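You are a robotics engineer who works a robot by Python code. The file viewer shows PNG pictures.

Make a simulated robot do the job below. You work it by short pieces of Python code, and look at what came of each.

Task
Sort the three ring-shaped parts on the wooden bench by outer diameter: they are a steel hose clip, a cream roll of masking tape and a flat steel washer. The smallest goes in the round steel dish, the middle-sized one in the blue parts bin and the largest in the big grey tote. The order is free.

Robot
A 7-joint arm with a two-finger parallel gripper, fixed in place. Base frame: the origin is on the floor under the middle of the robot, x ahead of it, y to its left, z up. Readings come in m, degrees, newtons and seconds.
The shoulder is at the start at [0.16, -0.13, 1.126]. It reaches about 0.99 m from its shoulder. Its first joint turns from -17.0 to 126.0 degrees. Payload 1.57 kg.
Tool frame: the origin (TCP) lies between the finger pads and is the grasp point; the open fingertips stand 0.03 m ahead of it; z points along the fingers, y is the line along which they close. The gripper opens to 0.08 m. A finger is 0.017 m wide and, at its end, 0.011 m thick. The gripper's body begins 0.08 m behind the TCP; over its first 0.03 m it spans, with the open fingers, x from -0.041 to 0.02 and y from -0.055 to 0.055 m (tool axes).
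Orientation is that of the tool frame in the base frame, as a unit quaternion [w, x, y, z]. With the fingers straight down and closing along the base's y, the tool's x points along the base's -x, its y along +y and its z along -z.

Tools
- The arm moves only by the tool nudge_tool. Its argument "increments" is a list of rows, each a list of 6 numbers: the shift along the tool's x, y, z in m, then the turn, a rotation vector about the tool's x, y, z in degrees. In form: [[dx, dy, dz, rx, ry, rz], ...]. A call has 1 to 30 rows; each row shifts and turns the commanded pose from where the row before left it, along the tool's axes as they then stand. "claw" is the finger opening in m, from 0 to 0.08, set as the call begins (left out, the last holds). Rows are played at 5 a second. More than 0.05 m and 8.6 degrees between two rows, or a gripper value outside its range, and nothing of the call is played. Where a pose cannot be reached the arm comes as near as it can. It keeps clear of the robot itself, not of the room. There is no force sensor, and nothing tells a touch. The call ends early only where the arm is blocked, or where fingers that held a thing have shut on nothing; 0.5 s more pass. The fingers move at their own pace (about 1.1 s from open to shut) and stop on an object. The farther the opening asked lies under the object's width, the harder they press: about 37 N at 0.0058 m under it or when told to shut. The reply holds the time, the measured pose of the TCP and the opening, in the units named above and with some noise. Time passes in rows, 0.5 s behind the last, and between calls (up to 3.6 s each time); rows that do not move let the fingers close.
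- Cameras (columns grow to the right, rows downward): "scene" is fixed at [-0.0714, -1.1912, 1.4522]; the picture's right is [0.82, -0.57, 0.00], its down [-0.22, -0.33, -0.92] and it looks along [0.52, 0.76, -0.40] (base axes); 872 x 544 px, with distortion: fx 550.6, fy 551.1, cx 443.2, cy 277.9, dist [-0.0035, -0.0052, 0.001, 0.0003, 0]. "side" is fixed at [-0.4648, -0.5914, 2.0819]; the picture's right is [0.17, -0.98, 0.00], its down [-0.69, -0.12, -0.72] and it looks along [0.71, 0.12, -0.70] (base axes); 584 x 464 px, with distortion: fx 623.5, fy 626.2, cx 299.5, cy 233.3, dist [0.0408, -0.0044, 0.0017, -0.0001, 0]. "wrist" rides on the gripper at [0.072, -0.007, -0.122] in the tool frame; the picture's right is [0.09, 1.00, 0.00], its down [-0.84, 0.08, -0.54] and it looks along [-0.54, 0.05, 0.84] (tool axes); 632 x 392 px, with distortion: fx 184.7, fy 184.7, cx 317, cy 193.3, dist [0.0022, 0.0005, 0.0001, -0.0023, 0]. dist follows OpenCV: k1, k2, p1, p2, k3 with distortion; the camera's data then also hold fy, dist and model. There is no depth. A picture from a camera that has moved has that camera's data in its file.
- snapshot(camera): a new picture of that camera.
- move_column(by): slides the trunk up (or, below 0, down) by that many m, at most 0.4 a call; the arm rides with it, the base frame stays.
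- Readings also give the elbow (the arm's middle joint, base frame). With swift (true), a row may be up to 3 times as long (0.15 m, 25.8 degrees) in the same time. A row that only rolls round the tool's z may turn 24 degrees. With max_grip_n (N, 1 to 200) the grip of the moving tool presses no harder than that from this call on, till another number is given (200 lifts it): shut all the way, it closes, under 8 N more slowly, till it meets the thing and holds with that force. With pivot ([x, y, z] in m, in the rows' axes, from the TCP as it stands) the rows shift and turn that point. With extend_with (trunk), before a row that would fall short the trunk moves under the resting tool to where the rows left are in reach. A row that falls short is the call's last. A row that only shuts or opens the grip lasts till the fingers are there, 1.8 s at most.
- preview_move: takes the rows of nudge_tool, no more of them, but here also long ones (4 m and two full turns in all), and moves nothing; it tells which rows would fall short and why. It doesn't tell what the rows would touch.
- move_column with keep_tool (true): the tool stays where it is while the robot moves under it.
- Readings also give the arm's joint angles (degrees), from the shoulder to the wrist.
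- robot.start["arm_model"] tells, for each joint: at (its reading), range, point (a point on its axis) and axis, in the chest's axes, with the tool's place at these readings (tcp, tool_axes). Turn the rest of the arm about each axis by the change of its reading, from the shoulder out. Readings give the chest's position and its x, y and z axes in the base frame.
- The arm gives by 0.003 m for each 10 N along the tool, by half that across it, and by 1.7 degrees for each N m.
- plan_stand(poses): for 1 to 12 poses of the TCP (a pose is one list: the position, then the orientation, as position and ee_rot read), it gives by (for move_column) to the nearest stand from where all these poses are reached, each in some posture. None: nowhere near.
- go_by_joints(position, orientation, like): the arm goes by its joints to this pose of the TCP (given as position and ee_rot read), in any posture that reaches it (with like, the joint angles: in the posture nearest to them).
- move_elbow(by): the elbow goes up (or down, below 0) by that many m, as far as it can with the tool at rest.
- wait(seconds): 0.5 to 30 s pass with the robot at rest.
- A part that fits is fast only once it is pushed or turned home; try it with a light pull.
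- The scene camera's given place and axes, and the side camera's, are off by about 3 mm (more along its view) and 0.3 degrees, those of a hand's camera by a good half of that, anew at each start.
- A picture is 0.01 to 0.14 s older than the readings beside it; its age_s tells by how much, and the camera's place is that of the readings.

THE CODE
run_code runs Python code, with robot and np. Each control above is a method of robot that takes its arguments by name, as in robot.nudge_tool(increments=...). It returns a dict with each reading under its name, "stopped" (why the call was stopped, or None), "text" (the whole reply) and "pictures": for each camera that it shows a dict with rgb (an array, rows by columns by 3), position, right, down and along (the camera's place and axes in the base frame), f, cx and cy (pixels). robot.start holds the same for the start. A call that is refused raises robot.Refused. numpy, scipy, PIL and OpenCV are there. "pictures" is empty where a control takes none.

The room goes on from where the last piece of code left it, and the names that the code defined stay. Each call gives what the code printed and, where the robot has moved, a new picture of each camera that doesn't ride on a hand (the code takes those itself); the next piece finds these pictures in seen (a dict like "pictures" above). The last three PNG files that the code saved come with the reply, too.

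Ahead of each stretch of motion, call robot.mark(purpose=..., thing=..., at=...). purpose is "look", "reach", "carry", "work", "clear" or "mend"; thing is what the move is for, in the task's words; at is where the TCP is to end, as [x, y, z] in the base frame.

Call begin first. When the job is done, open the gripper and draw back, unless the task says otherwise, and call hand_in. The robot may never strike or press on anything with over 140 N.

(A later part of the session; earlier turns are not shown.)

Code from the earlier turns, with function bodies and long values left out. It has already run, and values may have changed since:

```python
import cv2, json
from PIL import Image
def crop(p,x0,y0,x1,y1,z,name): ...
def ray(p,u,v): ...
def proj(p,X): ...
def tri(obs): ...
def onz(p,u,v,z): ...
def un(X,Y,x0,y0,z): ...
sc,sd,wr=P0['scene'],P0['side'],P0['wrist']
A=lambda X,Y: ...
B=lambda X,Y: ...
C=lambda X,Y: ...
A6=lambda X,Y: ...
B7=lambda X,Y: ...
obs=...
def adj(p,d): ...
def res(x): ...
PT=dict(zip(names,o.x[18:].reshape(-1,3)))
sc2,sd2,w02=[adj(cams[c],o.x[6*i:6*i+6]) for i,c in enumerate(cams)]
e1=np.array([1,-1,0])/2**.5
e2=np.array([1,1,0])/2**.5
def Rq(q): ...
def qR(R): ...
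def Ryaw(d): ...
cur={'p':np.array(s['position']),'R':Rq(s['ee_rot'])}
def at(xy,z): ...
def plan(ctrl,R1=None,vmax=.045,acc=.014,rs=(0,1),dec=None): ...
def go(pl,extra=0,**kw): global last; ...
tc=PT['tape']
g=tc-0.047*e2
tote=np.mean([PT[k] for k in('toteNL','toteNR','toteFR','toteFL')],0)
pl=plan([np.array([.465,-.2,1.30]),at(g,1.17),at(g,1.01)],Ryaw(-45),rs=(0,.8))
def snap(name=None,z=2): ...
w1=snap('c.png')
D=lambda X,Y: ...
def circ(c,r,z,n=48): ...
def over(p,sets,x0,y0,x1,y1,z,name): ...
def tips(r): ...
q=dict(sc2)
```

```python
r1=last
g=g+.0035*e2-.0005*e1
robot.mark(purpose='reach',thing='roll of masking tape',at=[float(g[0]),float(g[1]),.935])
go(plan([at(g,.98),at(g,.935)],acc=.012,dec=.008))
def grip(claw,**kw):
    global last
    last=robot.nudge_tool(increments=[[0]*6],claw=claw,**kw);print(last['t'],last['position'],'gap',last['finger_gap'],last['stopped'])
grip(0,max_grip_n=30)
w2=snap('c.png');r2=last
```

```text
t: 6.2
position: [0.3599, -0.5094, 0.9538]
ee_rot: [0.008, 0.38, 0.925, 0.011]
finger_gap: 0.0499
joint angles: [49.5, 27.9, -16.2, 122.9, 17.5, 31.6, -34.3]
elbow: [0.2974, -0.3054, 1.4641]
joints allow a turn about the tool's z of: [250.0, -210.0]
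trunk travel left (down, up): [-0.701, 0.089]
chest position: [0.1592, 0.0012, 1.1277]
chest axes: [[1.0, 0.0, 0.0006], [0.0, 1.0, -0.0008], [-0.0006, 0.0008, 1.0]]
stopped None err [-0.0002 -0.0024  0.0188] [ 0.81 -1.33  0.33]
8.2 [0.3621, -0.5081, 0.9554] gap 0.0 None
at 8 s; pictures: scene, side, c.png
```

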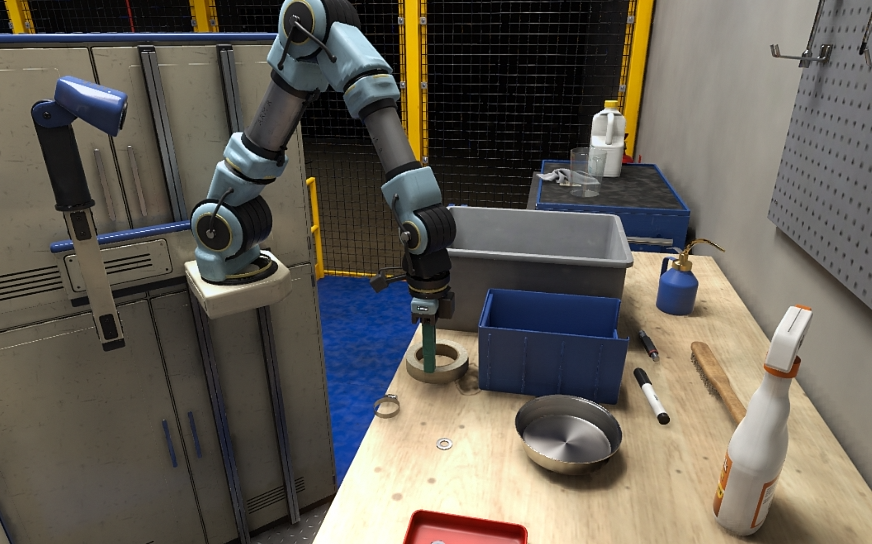

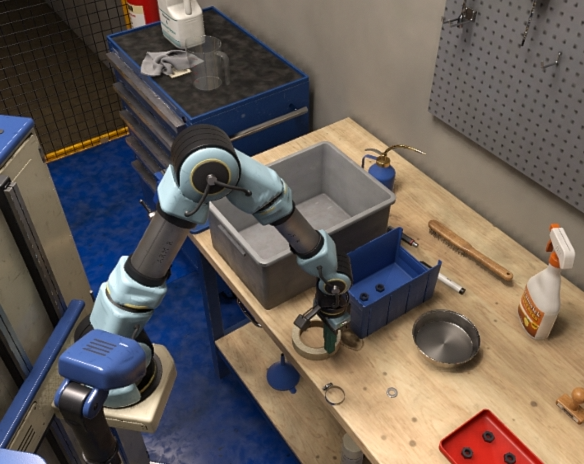

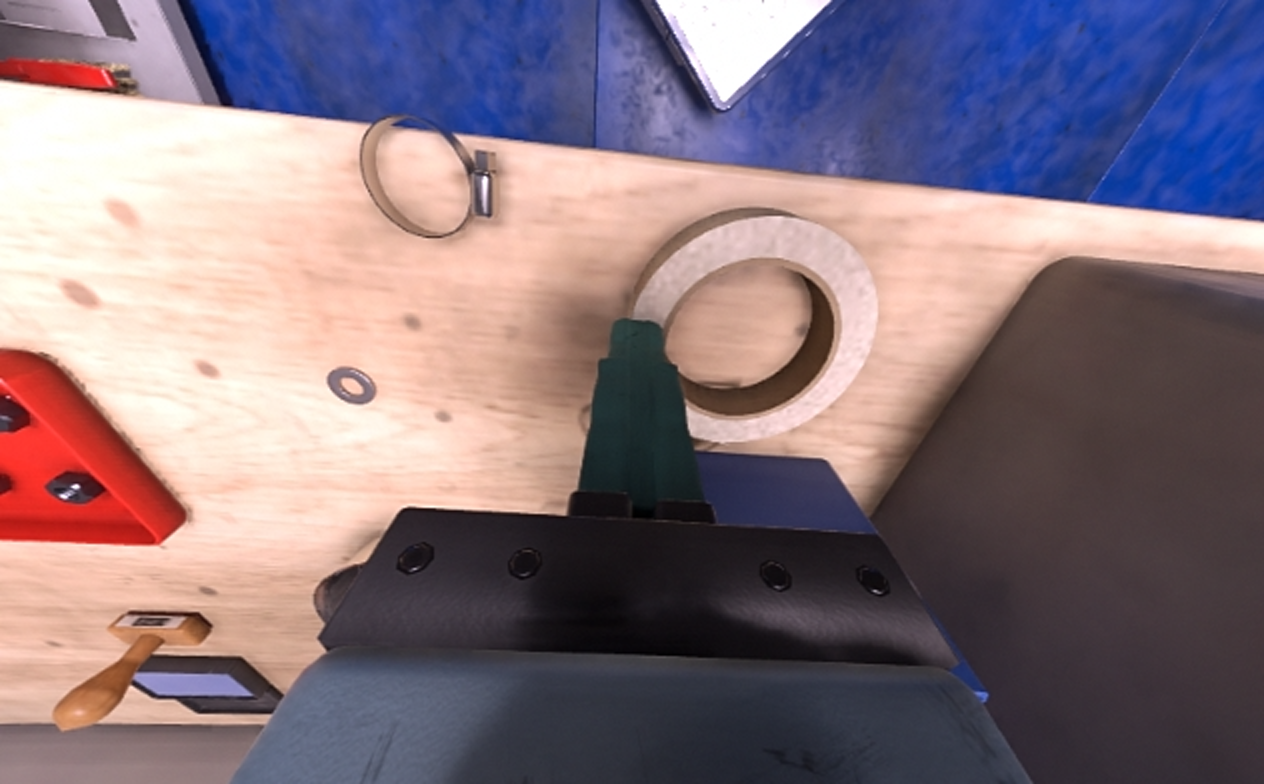

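```python
print(last['text'])
tc1=tc+.0035*e2-.002*e1
over(w2,[circ(tc1,.056,.9255),circ(tc1,.038,.9255),circ(tc1,.038,.901),tips(last)],280,90,460,240,7,'a.png')
q=dict(sc2);q['rgb']=seen['scene']['rgb'];over(q,[tips(last),circ(tc,.056,.9265)],360,260,500,420,7,'b.png')
q=dict(sd2);q['rgb']=seen['side']['rgb'];over(q,[tips(last),circ(tc,.056,.9265)],275,280,385,380,9,'c.png')
```

```text
t: 8.2
position: [0.3621, -0.5081, 0.9554]
ee_rot: [0.003, 0.384, 0.923, 0.0]
finger_gap: 0.0
joint angles: [47.4, 27.8, -17.7, 123.0, 16.4, 31.2, -32.0]
elbow: [0.3, -0.2999, 1.4661]
joints allow a turn about the tool's z of: [250.0, -210.0]
trunk travel left (down, up): [-0.701, 0.089]
chest position: [0.1594, 0.0019, 1.1256]
chest axes: [[1.0, 0.0, 0.0004], [0.0, 1.0, -0.001], [-0.0004, 0.001, 1.0]]
at 8 s; pictures: a.png, b.png, c.png
```

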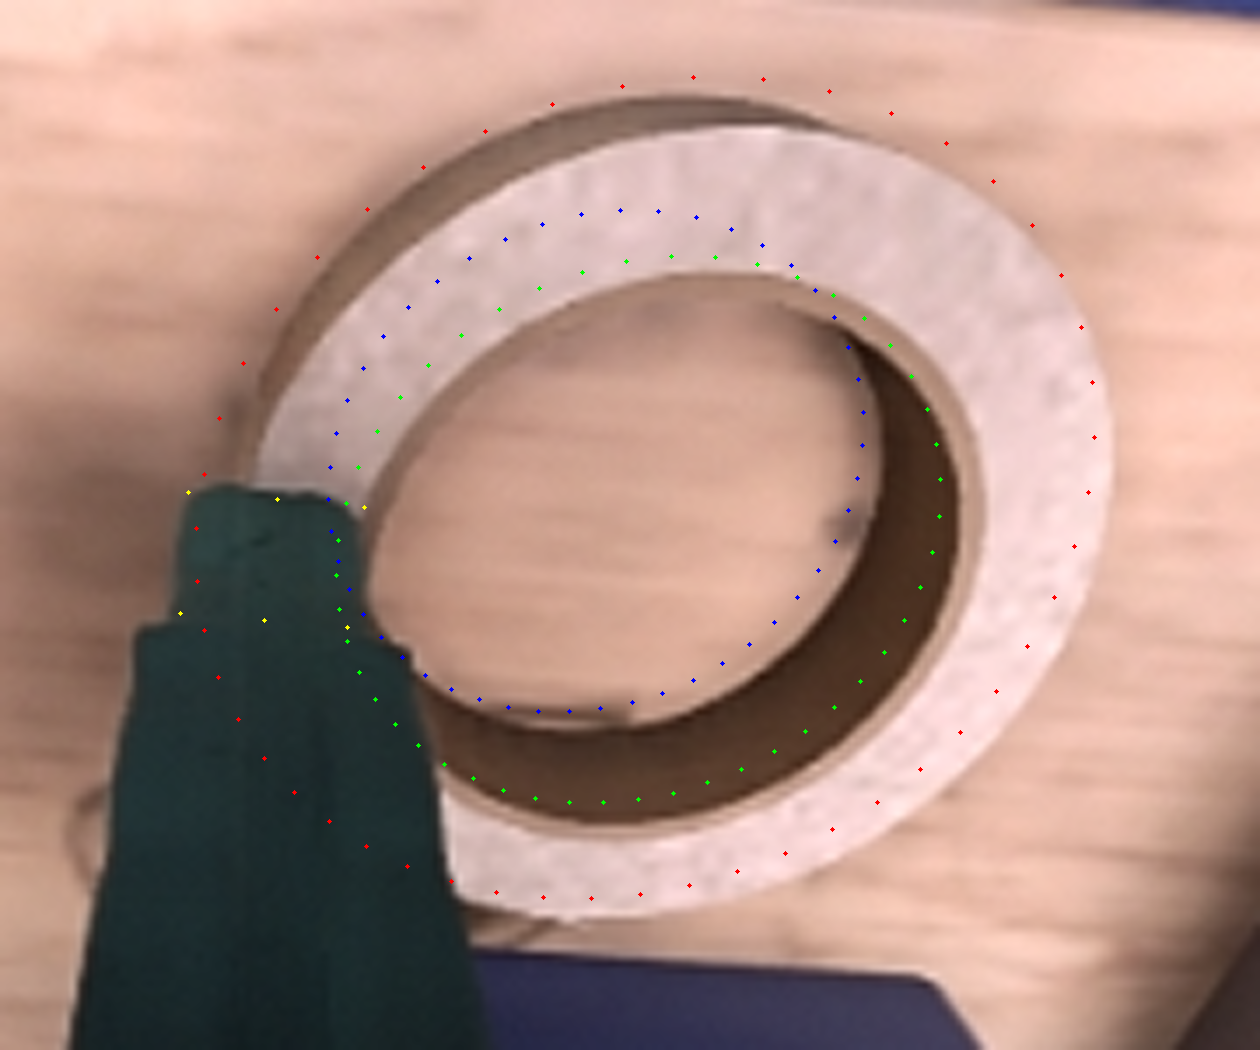

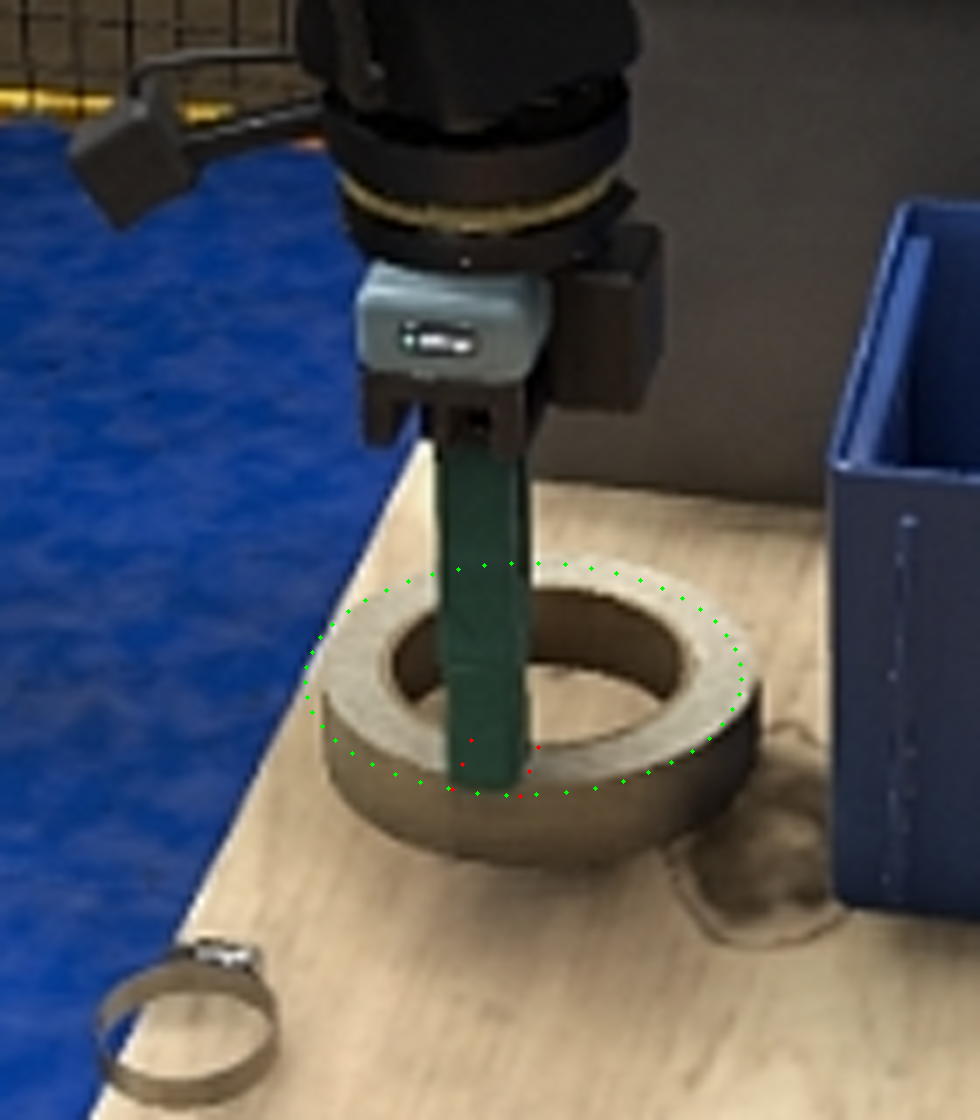

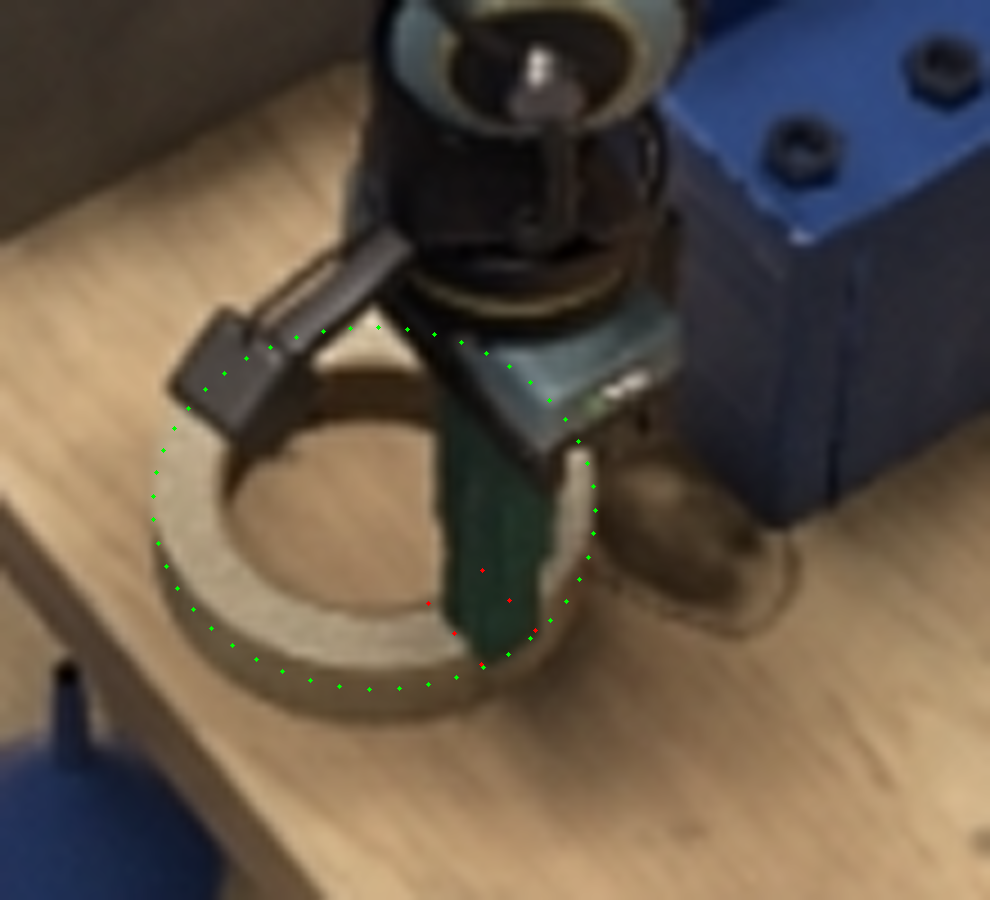

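```python
robot.mark(purpose='mend',thing='roll of masking tape',at=[float(g[0]),float(g[1]),.975])
go(plan([at(g,.975)],acc=.02))
w3=snap('c.png');r3=last
over(w3,[circ(tc1,.056,.9255),circ(tc1,.038,.9255),circ(tc1,.038,.901),tips(last)],280,90,460,240,7,'a.png')
```

```text
t: 9.7
position: [0.3598, -0.5081, 0.9762]
ee_rot: [-0.002, 0.383, 0.924, 0.0]
finger_gap: 0.0
joint angles: [44.4, 25.3, -21.0, 122.7, 15.3, 34.6, -31.2]
elbow: [0.2974, -0.2834, 1.4744]
joints allow a turn about the tool's z of: [250.0, -210.0]
trunk travel left (down, up): [-0.701, 0.089]
chest position: [0.161, 0.0, 1.127]
chest axes: [[1.0, 0.0, -0.0004], [0.0, 1.0, 0.0003], [0.0004, -0.0003, 1.0]]
stopped None err [-0.0003 -0.0011  0.0012] [ 0.09  0.21 -0.03]
at 10 s; pictures: scene, side, c.png, a.png
```

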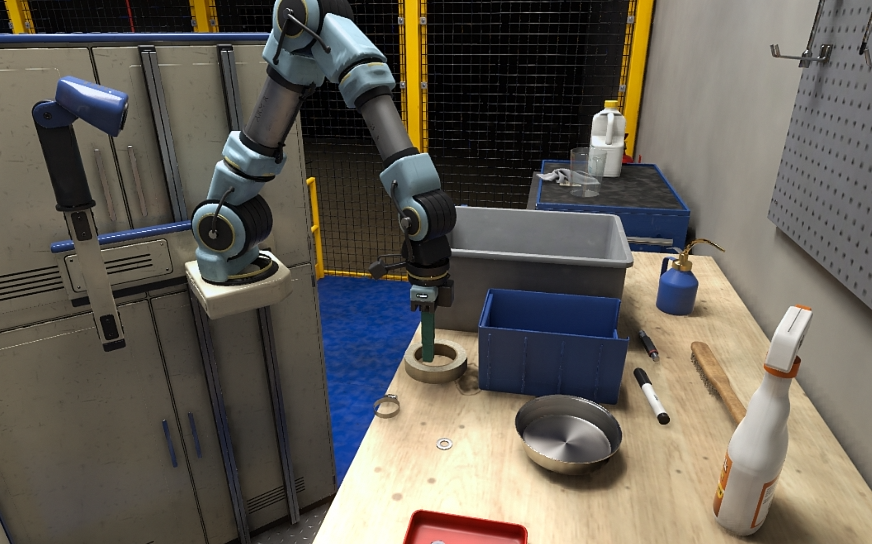

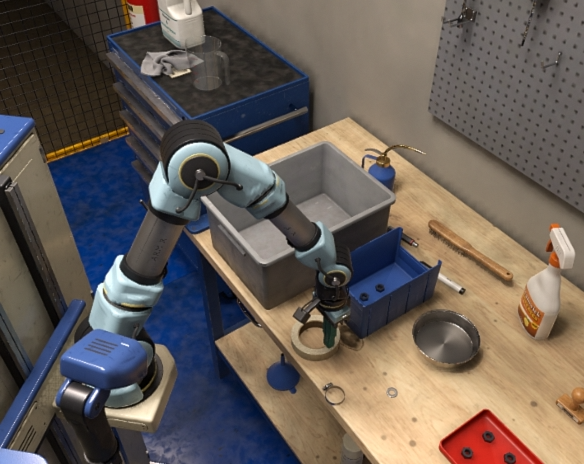

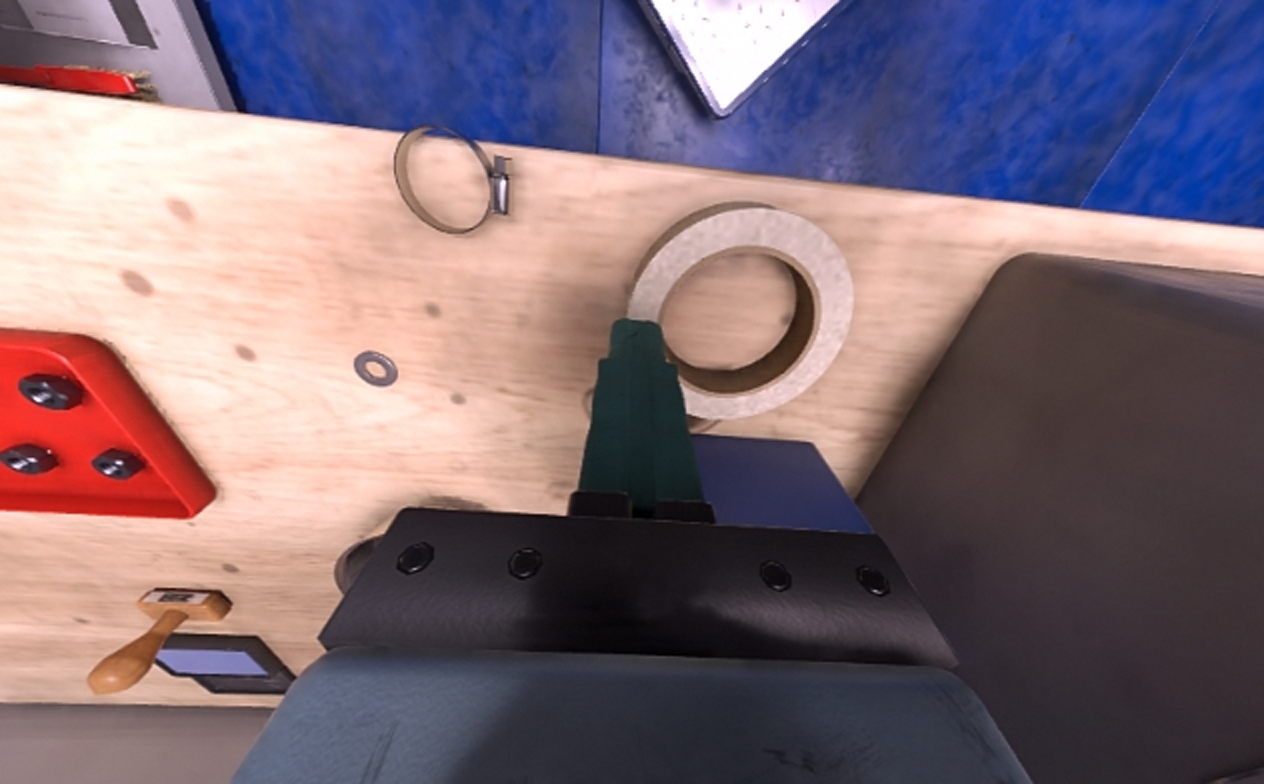

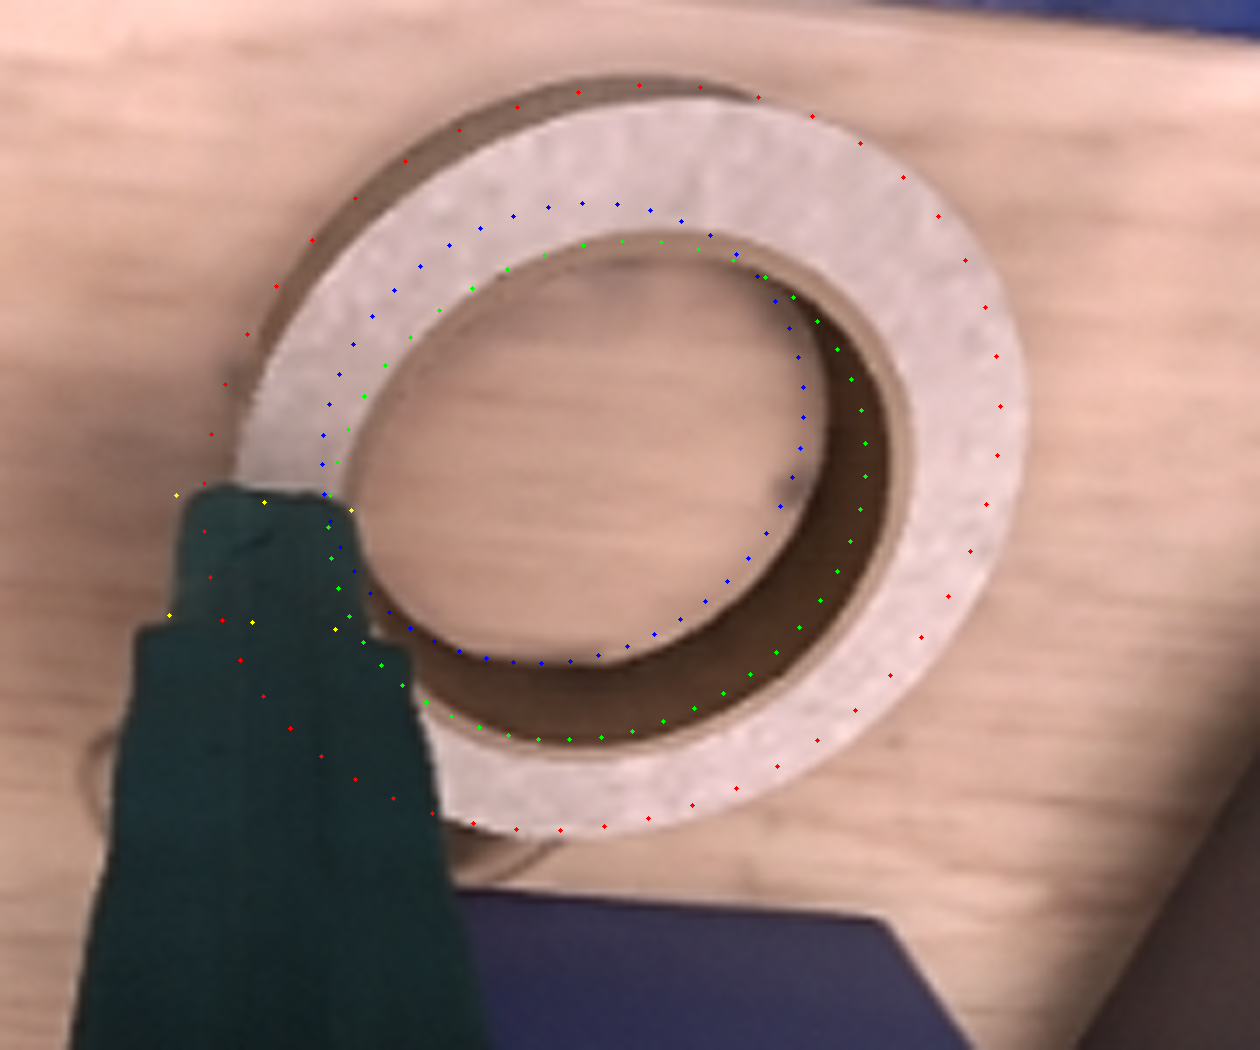

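```python
g=tc+(.007-.0465)*e2+.0005*e1
robot.mark(purpose='mend',thing='roll of masking tape',at=[float(g[0]),float(g[1]),.950])
pl=plan([at(g,.972),at(g,.950)],vmax=.008,acc=.0012,dec=.006);print(pl['P'].round(4))
go(pl,claw=.05)
w4=snap('c.png');r4=last
crop(w4,250,90,460,240,6,'a.png')
```

```text
[[ 0.3601 -0.507   0.975 ]
 [ 0.3605 -0.5068  0.9747]
 [ 0.3612 -0.5064  0.9735]
 [ 0.362  -0.5059  0.9713]
 [ 0.3627 -0.5055  0.968 ]
 [ 0.3632 -0.5052  0.9637]
 [ 0.3635 -0.505   0.9585]
 [ 0.3637 -0.5049  0.9525]
 [ 0.3637 -0.5049  0.95  ]]
t: 12.6
position: [0.3638, -0.5068, 0.9507]
ee_rot: [-0.003, 0.383, 0.924, 0.0]
finger_gap: 0.0495
joint angles: [45.6, 28.3, -19.2, 123.2, 17.1, 31.2, -32.3]
elbow: [0.3077, -0.2999, 1.4621]
joints allow a turn about the tool's z of: [250.0, -210.0]
trunk travel left (down, up): [-0.701, 0.089]
chest position: [0.161, 0.0, 1.127]
chest axes: [[1.0, 0.0, -0.0004], [0.0, 1.0, 0.0003], [0.0004, -0.0003, 1.0]]
stopped None err [ 0.0001 -0.0019  0.0007] [ 0.13  0.32 -0.03]
at 13 s; pictures: scene, side, c.png, a.png
```

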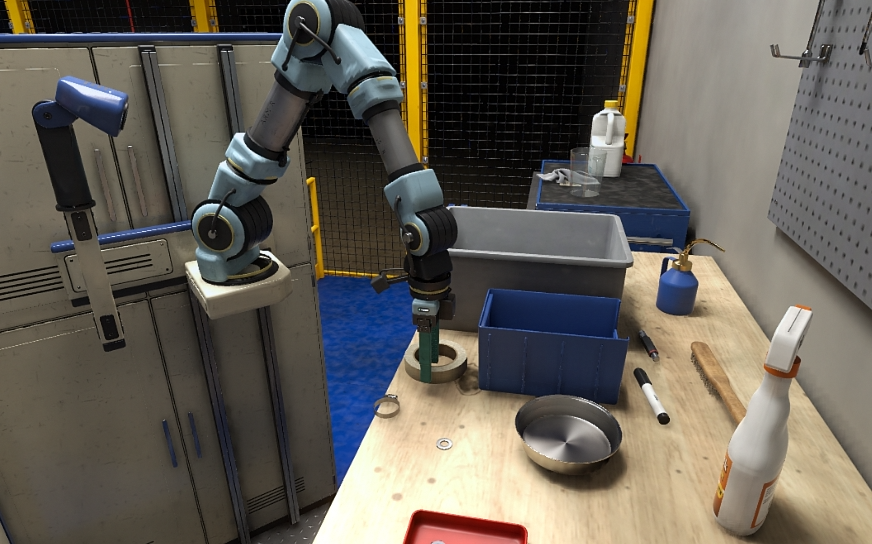

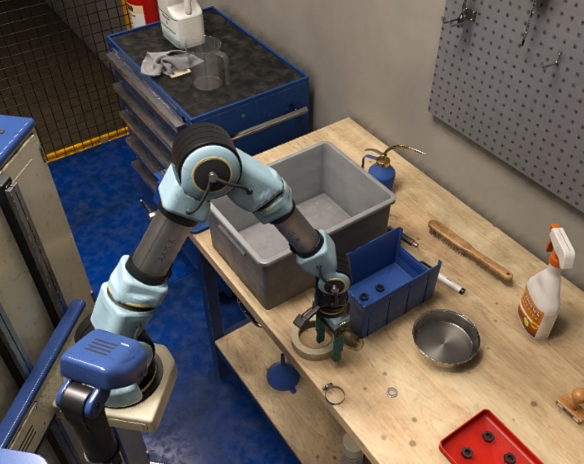

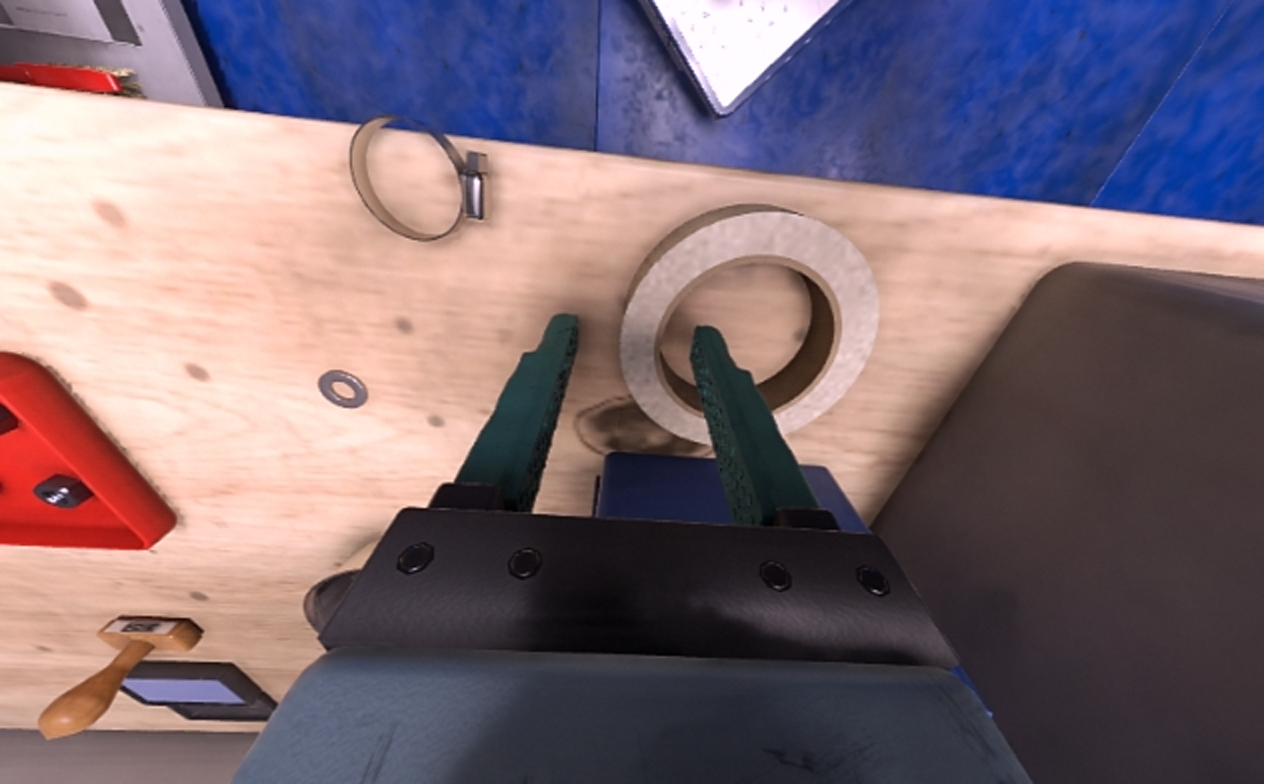

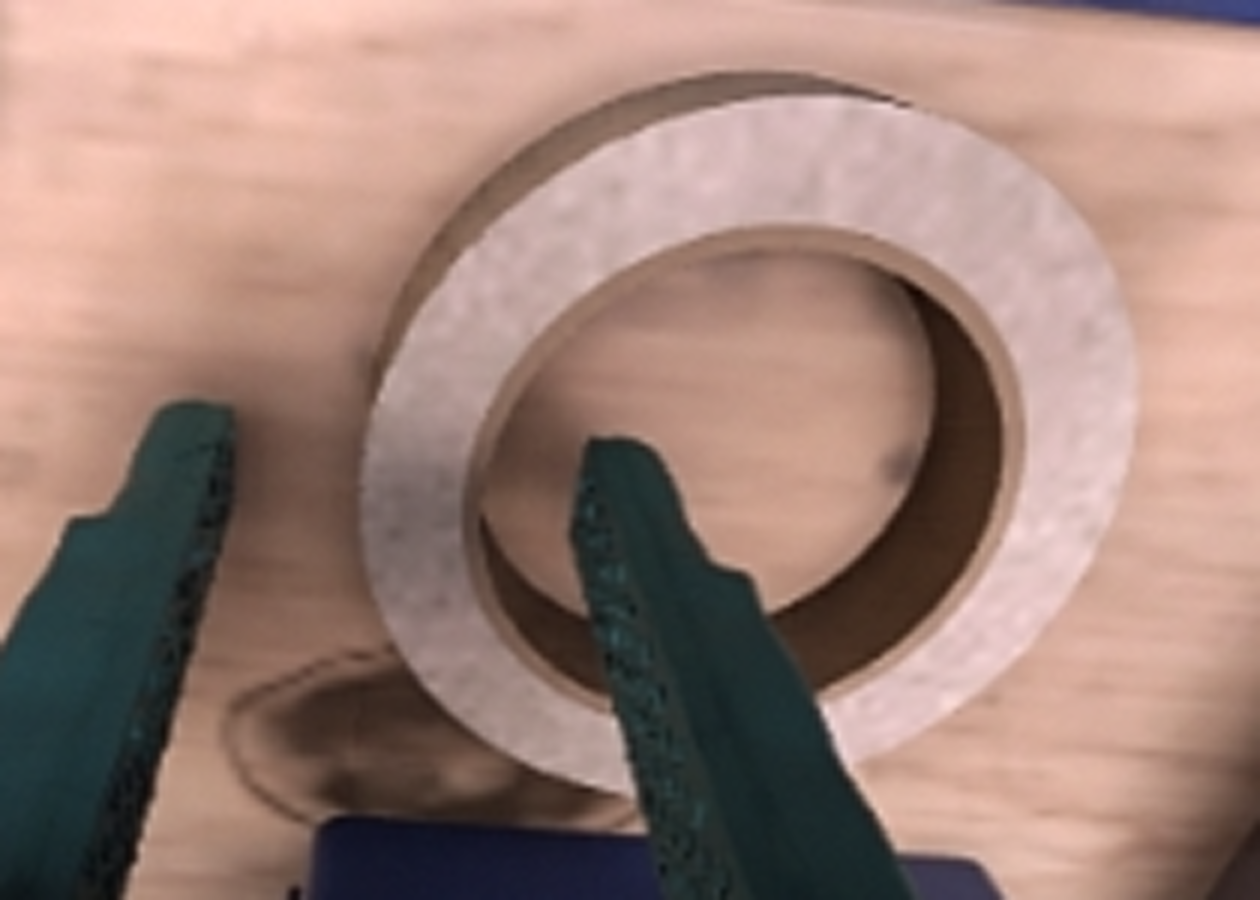

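```python
g=g+.001*e2
robot.mark(purpose='reach',thing='roll of masking tape',at=[float(g[0]),float(g[1]),.935])
go(plan([at(g,.935)],acc=.008))
if np.linalg.norm(np.array(last['position'])-cur['p'])<.004:
    grip(0,max_grip_n=30)
w5=snap('c.png');r5=last
tp=tote-.03*e2-.02*e1
pl=plan([at(g,1.17),at(g+(tp-g)*.25,1.19),at(tp,1.19),at(tp,1.10),at(tp,.975)],acc=.012,dec=.01)
print(len(pl['rows']),np.c_[pl['P'],pl['P']@e1,pl['P']@e2].round(3))
print(robot.preview_move(increments=pl['rows'])['text'])
```

```text
t: 13.5
position: [0.3632, -0.505, 0.9346]
ee_rot: [-0.002, 0.383, 0.924, 0.0]
finger_gap: 0.0495
joint angles: [46.5, 30.1, -17.9, 123.7, 18.2, 28.8, -33.2]
elbow: [0.3123, -0.3085, 1.4595]
joints allow a turn about the tool's z of: [250.0, -220.0]
trunk travel left (down, up): [-0.701, 0.089]
chest position: [0.161, 0.0, 1.127]
chest axes: [[1.0, 0.0, -0.0004], [0.0, 1.0, 0.0003], [0.0004, -0.0003, 1.0]]
stopped None err [-0.0012 -0.0008 -0.0004] [ 0.09  0.21 -0.03]
15.5 [0.363, -0.5046, 0.9348] gap 0.0178 None
20 [[ 0.364 -0.504  0.935  0.614 -0.099]
 [ 0.364 -0.504  0.942  0.614 -0.099]
 [ 0.365 -0.504  0.961  0.614 -0.099]
 [ 0.365 -0.504  0.992  0.614 -0.098]
 [ 0.366 -0.503  1.034  0.615 -0.097]
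 [ 0.369 -0.502  1.079  0.616 -0.094]
 [ 0.375 -0.5    1.123  0.619 -0.089]
 [ 0.386 -0.495  1.165  0.624 -0.077]
 [ 0.421 -0.481  1.184  0.638 -0.043]
 [ 0.462 -0.465  1.188  0.656 -0.002]
 [ 0.504 -0.448  1.19   0.673  0.039]
 [ 0.545 -0.432  1.19   0.691  0.08 ]
 [ 0.586 -0.415  1.188  0.708  0.121]
 [ 0.627 -0.399  1.178  0.725  0.161]
 [ 0.651 -0.389  1.145  0.736  0.185]
 [ 0.651 -0.389  1.101  0.736  0.185]
 [ 0.651 -0.389  1.057  0.736  0.185]
 [ 0.651 -0.389  1.022  0.736  0.185]
 [ 0.651 -0.389  0.997  0.736  0.185]
 [ 0.651 -0.389  0.981  0.736  0.185]
 [ 0.651 -0.389  0.975  0.736  0.185]]
every row is in reach
at 16 s; pictures: scene, side, c.png
```

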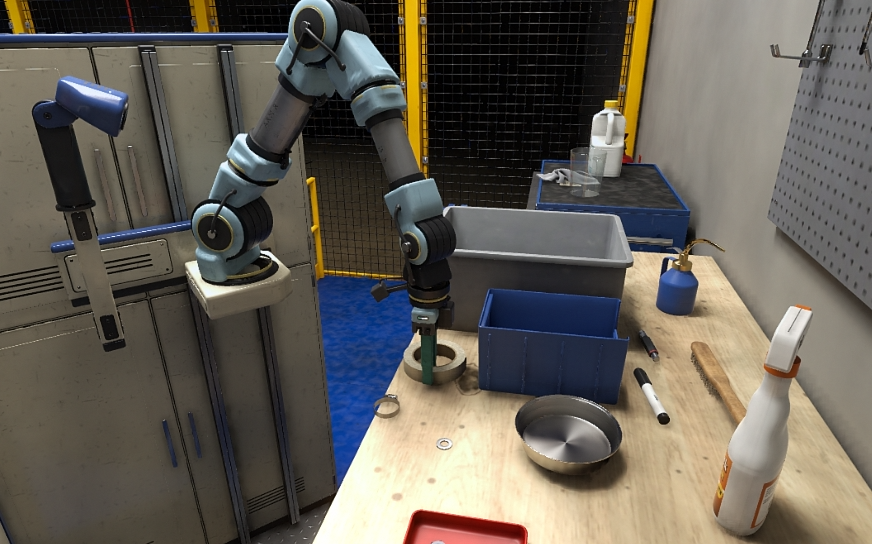

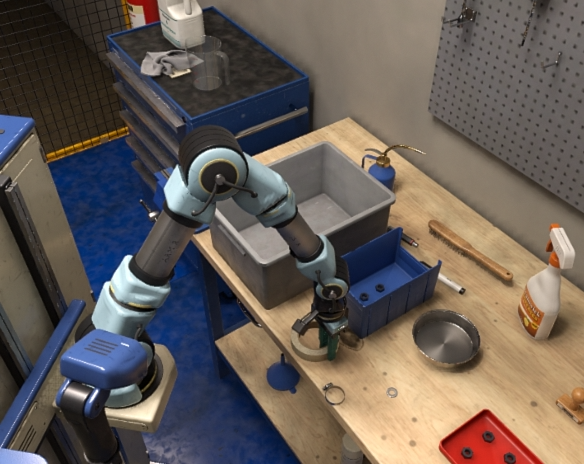

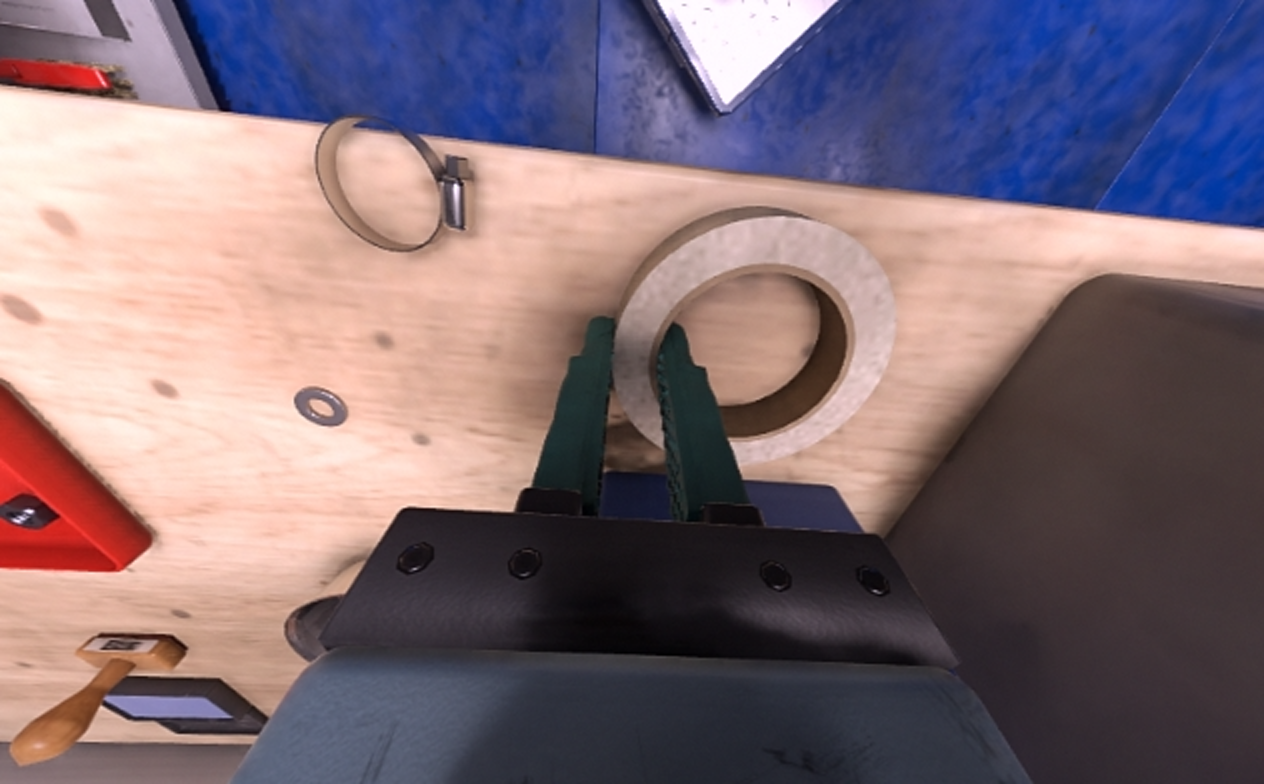

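```python
print('tote floor',tri([(sd2,*B(535,255)),(w02,*C(583,705))]))
print('bin floor',onz(sd2,*B(820,530),.905),onz(w02,*C(322,520),.905))
def blob(p,uv,r,dark=True):
    u,v=uv
    im=np.asarray(p['rgb']).astype(float)[...,0]
    for _ in range(4):
        x0,y0=int(round(u)),int(round(v))
        yy,xx=np.mgrid[y0-r:y0+r+1,x0-r:x0+r+1];w=im[y0-r:y0+r+1,x0-r:x0+r+1]
        bg=np.median(np.r_[w[0],w[-1],w[:,0],w[:,-1]]);d=bg-w;d=np.clip(d-.3*d.max(),0,.3*d.max())
        u,v=(d*xx).sum()/d.sum(),(d*yy).sum()/d.sum()
    return u,v
W=[w1,w3,w4,w5]
F={'washer':([(411,342),(376,369),(343,389),(321,406)],17),'knot1':([(464,290),(432,310),(403,326),(384,340)],7),'knot2':([(482,371),(458,399),(436,421),(421,439)],7),
'k3':([(296,327),(245,353),(197,372),(164,389)],10),'k4':([(207,264),(136,283),(68,295),(21,309)],10),'k5':([(251,200),(180,210),(109,213),(59,222)],13)}
FO={}
for n,(l,r) in F.items():
    try:
        FO[n]=[(w,*blob(w,D(*uv),r)) for w,uv in zip(W,l)];print(n,tri(FO[n]))
        if n in obs: print('   +fixed',tri(FO[n]+[(sc2,*obs[n]['sc']),(w02,*obs[n]['w0'])]))
    except Exception as e: print(n,e)
```

```text
tote floor (array([ 0.6335, -0.4411,  1.1043]), [0.0306, 0.0306])
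bin floor [ 0.67119983 -0.63946343  0.905     ] [ 0.57521531 -0.738032    0.905     ]
washer (array([ 0.2905, -0.6537,  0.9018]), [0.0004, 0.0004, 0.0003, 0.0003])
   +fixed (array([ 0.2902, -0.6547,  0.902 ]), [0.0011, 0.0006, 0.0011, 0.0009, 0.0008, 0.0034])
knot1 (array([ 0.2909, -0.5959,  0.9002]), [0.0005, 0.0006, 0.0004, 0.0005])
   +fixed (array([ 0.2906, -0.5965,  0.9008]), [0.0011, 0.0005, 0.0012, 0.0011, 0.0005, 0.0035])
knot2 (array([ 0.3357, -0.6337,  0.9016]), [0.0006, 0.0005, 0.0005, 0.0006])
   +fixed (array([ 0.3357, -0.6358,  0.9005]), [0.0012, 0.0006, 0.0011, 0.001, 0.0005, 0.0033])
k3 (array([ 0.2364, -0.7022,  0.9018]), [0.0005, 0.0004, 0.0004, 0.0004])
k4 (array([ 0.1838, -0.7007,  0.9022]), [0.0004, 0.0003, 0.0004, 0.0003])
k5 (array([ 0.1859, -0.6436,  0.9016]), [0.0004, 0.0004, 0.0004, 0.0003])
at 16 s; pictures: none, as the robot has not moved
```

```python
pl=plan([at(g,1.15),at(g+(tp-g)*.35,1.20),at(tp,1.18),at(tp,1.07),at(tp,.965)],vmax=.042,acc=.010,dec=.008)
robot.mark(purpose='carry',thing='roll of masking tape',at=[float(tp[0]),float(tp[1]),.939])
go(pl)
w6=snap('c.png');r6=last
```

```text
t: 20.2
position: [0.6505, -0.3889, 0.9663]
ee_rot: [0.0, 0.383, 0.924, -0.002]
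finger_gap: 0.0178
joint angles: [19.2, 38.3, -12.0, 97.9, 10.2, 44.9, 9.1]
elbow: [0.4233, -0.2298, 1.4178]
joints allow a turn about the tool's z of: [200.0, -230.0]
trunk travel left (down, up): [-0.701, 0.089]
chest position: [0.1609, -0.0006, 1.1254]
chest axes: [[1.0, 0.0, -0.0007], [0.0, 1.0, 0.0002], [0.0007, -0.0002, 1.0]]
stopped None err [-0.0005  0.0006  0.0013] [-0.21  0.09 -0.03]
at 20 s; pictures: scene, side, c.png
```

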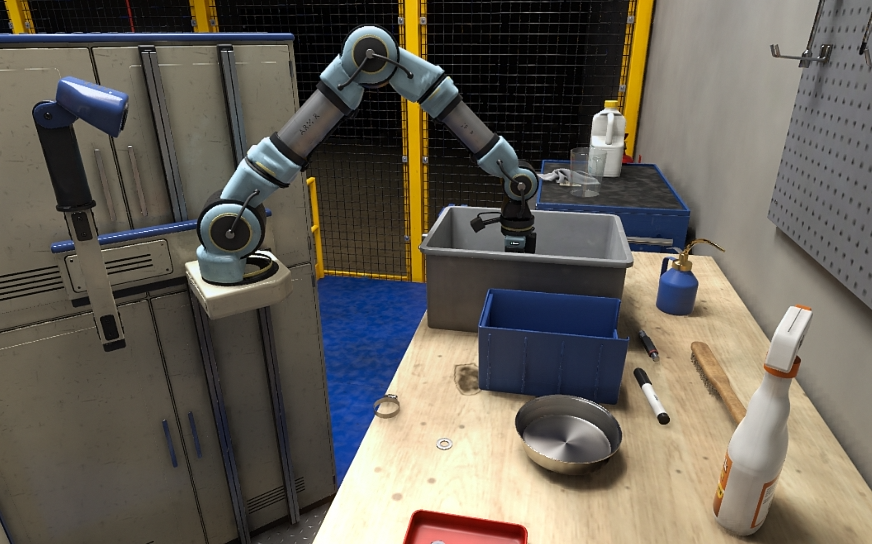

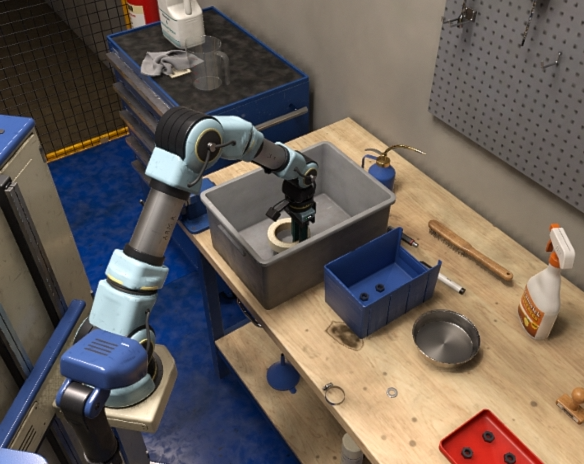

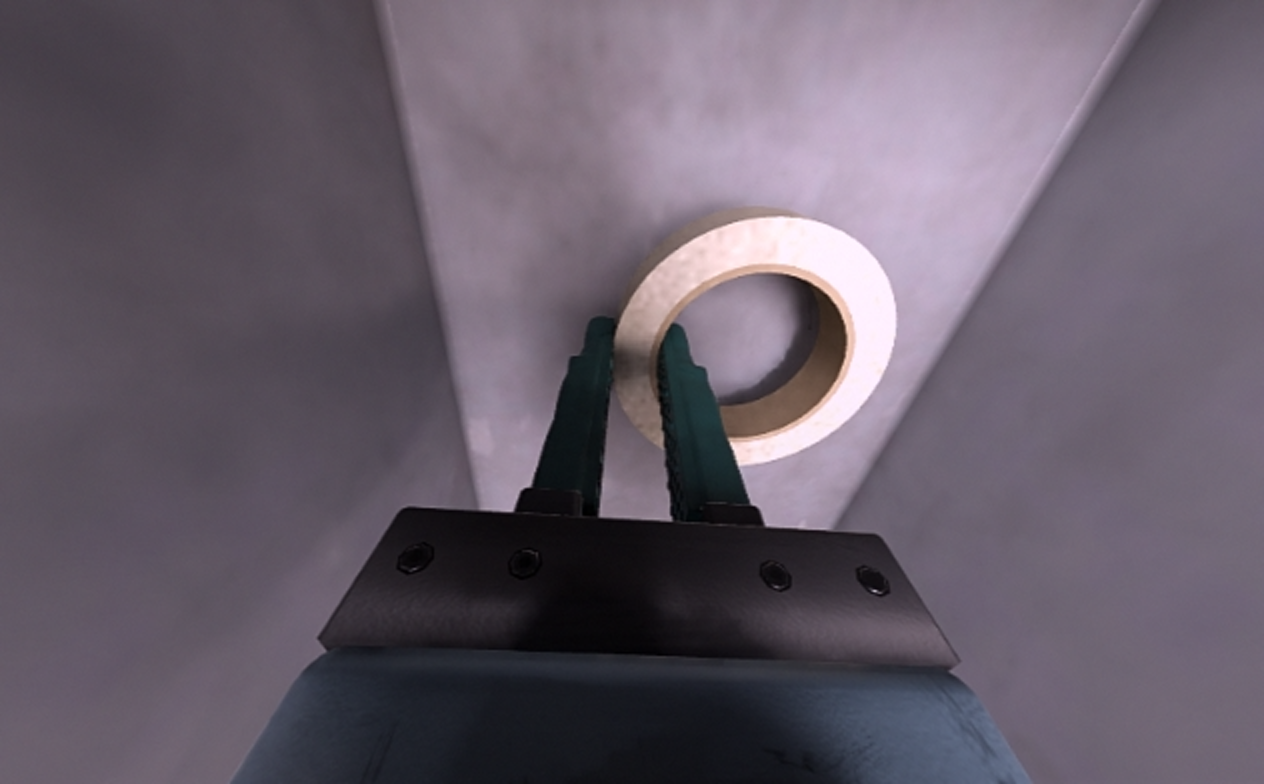

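```python
for z in (.9,.905,.91,.915):
    print(z,[round(float(onz(p,*uv,z)@e2),4) for p,uv in [(w6,D(1056,163)),(w6,D(900,418)),(sd2,B(350,335)),(sd2,B(500,265)),(w6,D(410,165))]])
crop(w5,148,50,248,132,12,'a.png')
crop(w1,210,55,280,120,14,'b.png')
crop(sc,365,385,410,425,22,'c.png')
```

```text
0.9 [0.3599, 0.3592, 0.3591, 0.3587, 0.082]
0.905 [0.3551, 0.3544, 0.3544, 0.3541, 0.0846]
0.91 [0.3503, 0.3496, 0.3498, 0.3494, 0.0872]
0.915 [0.3454, 0.3447, 0.3451, 0.3447, 0.0898]
at 20 s; pictures: a.png, b.png, c.png
```

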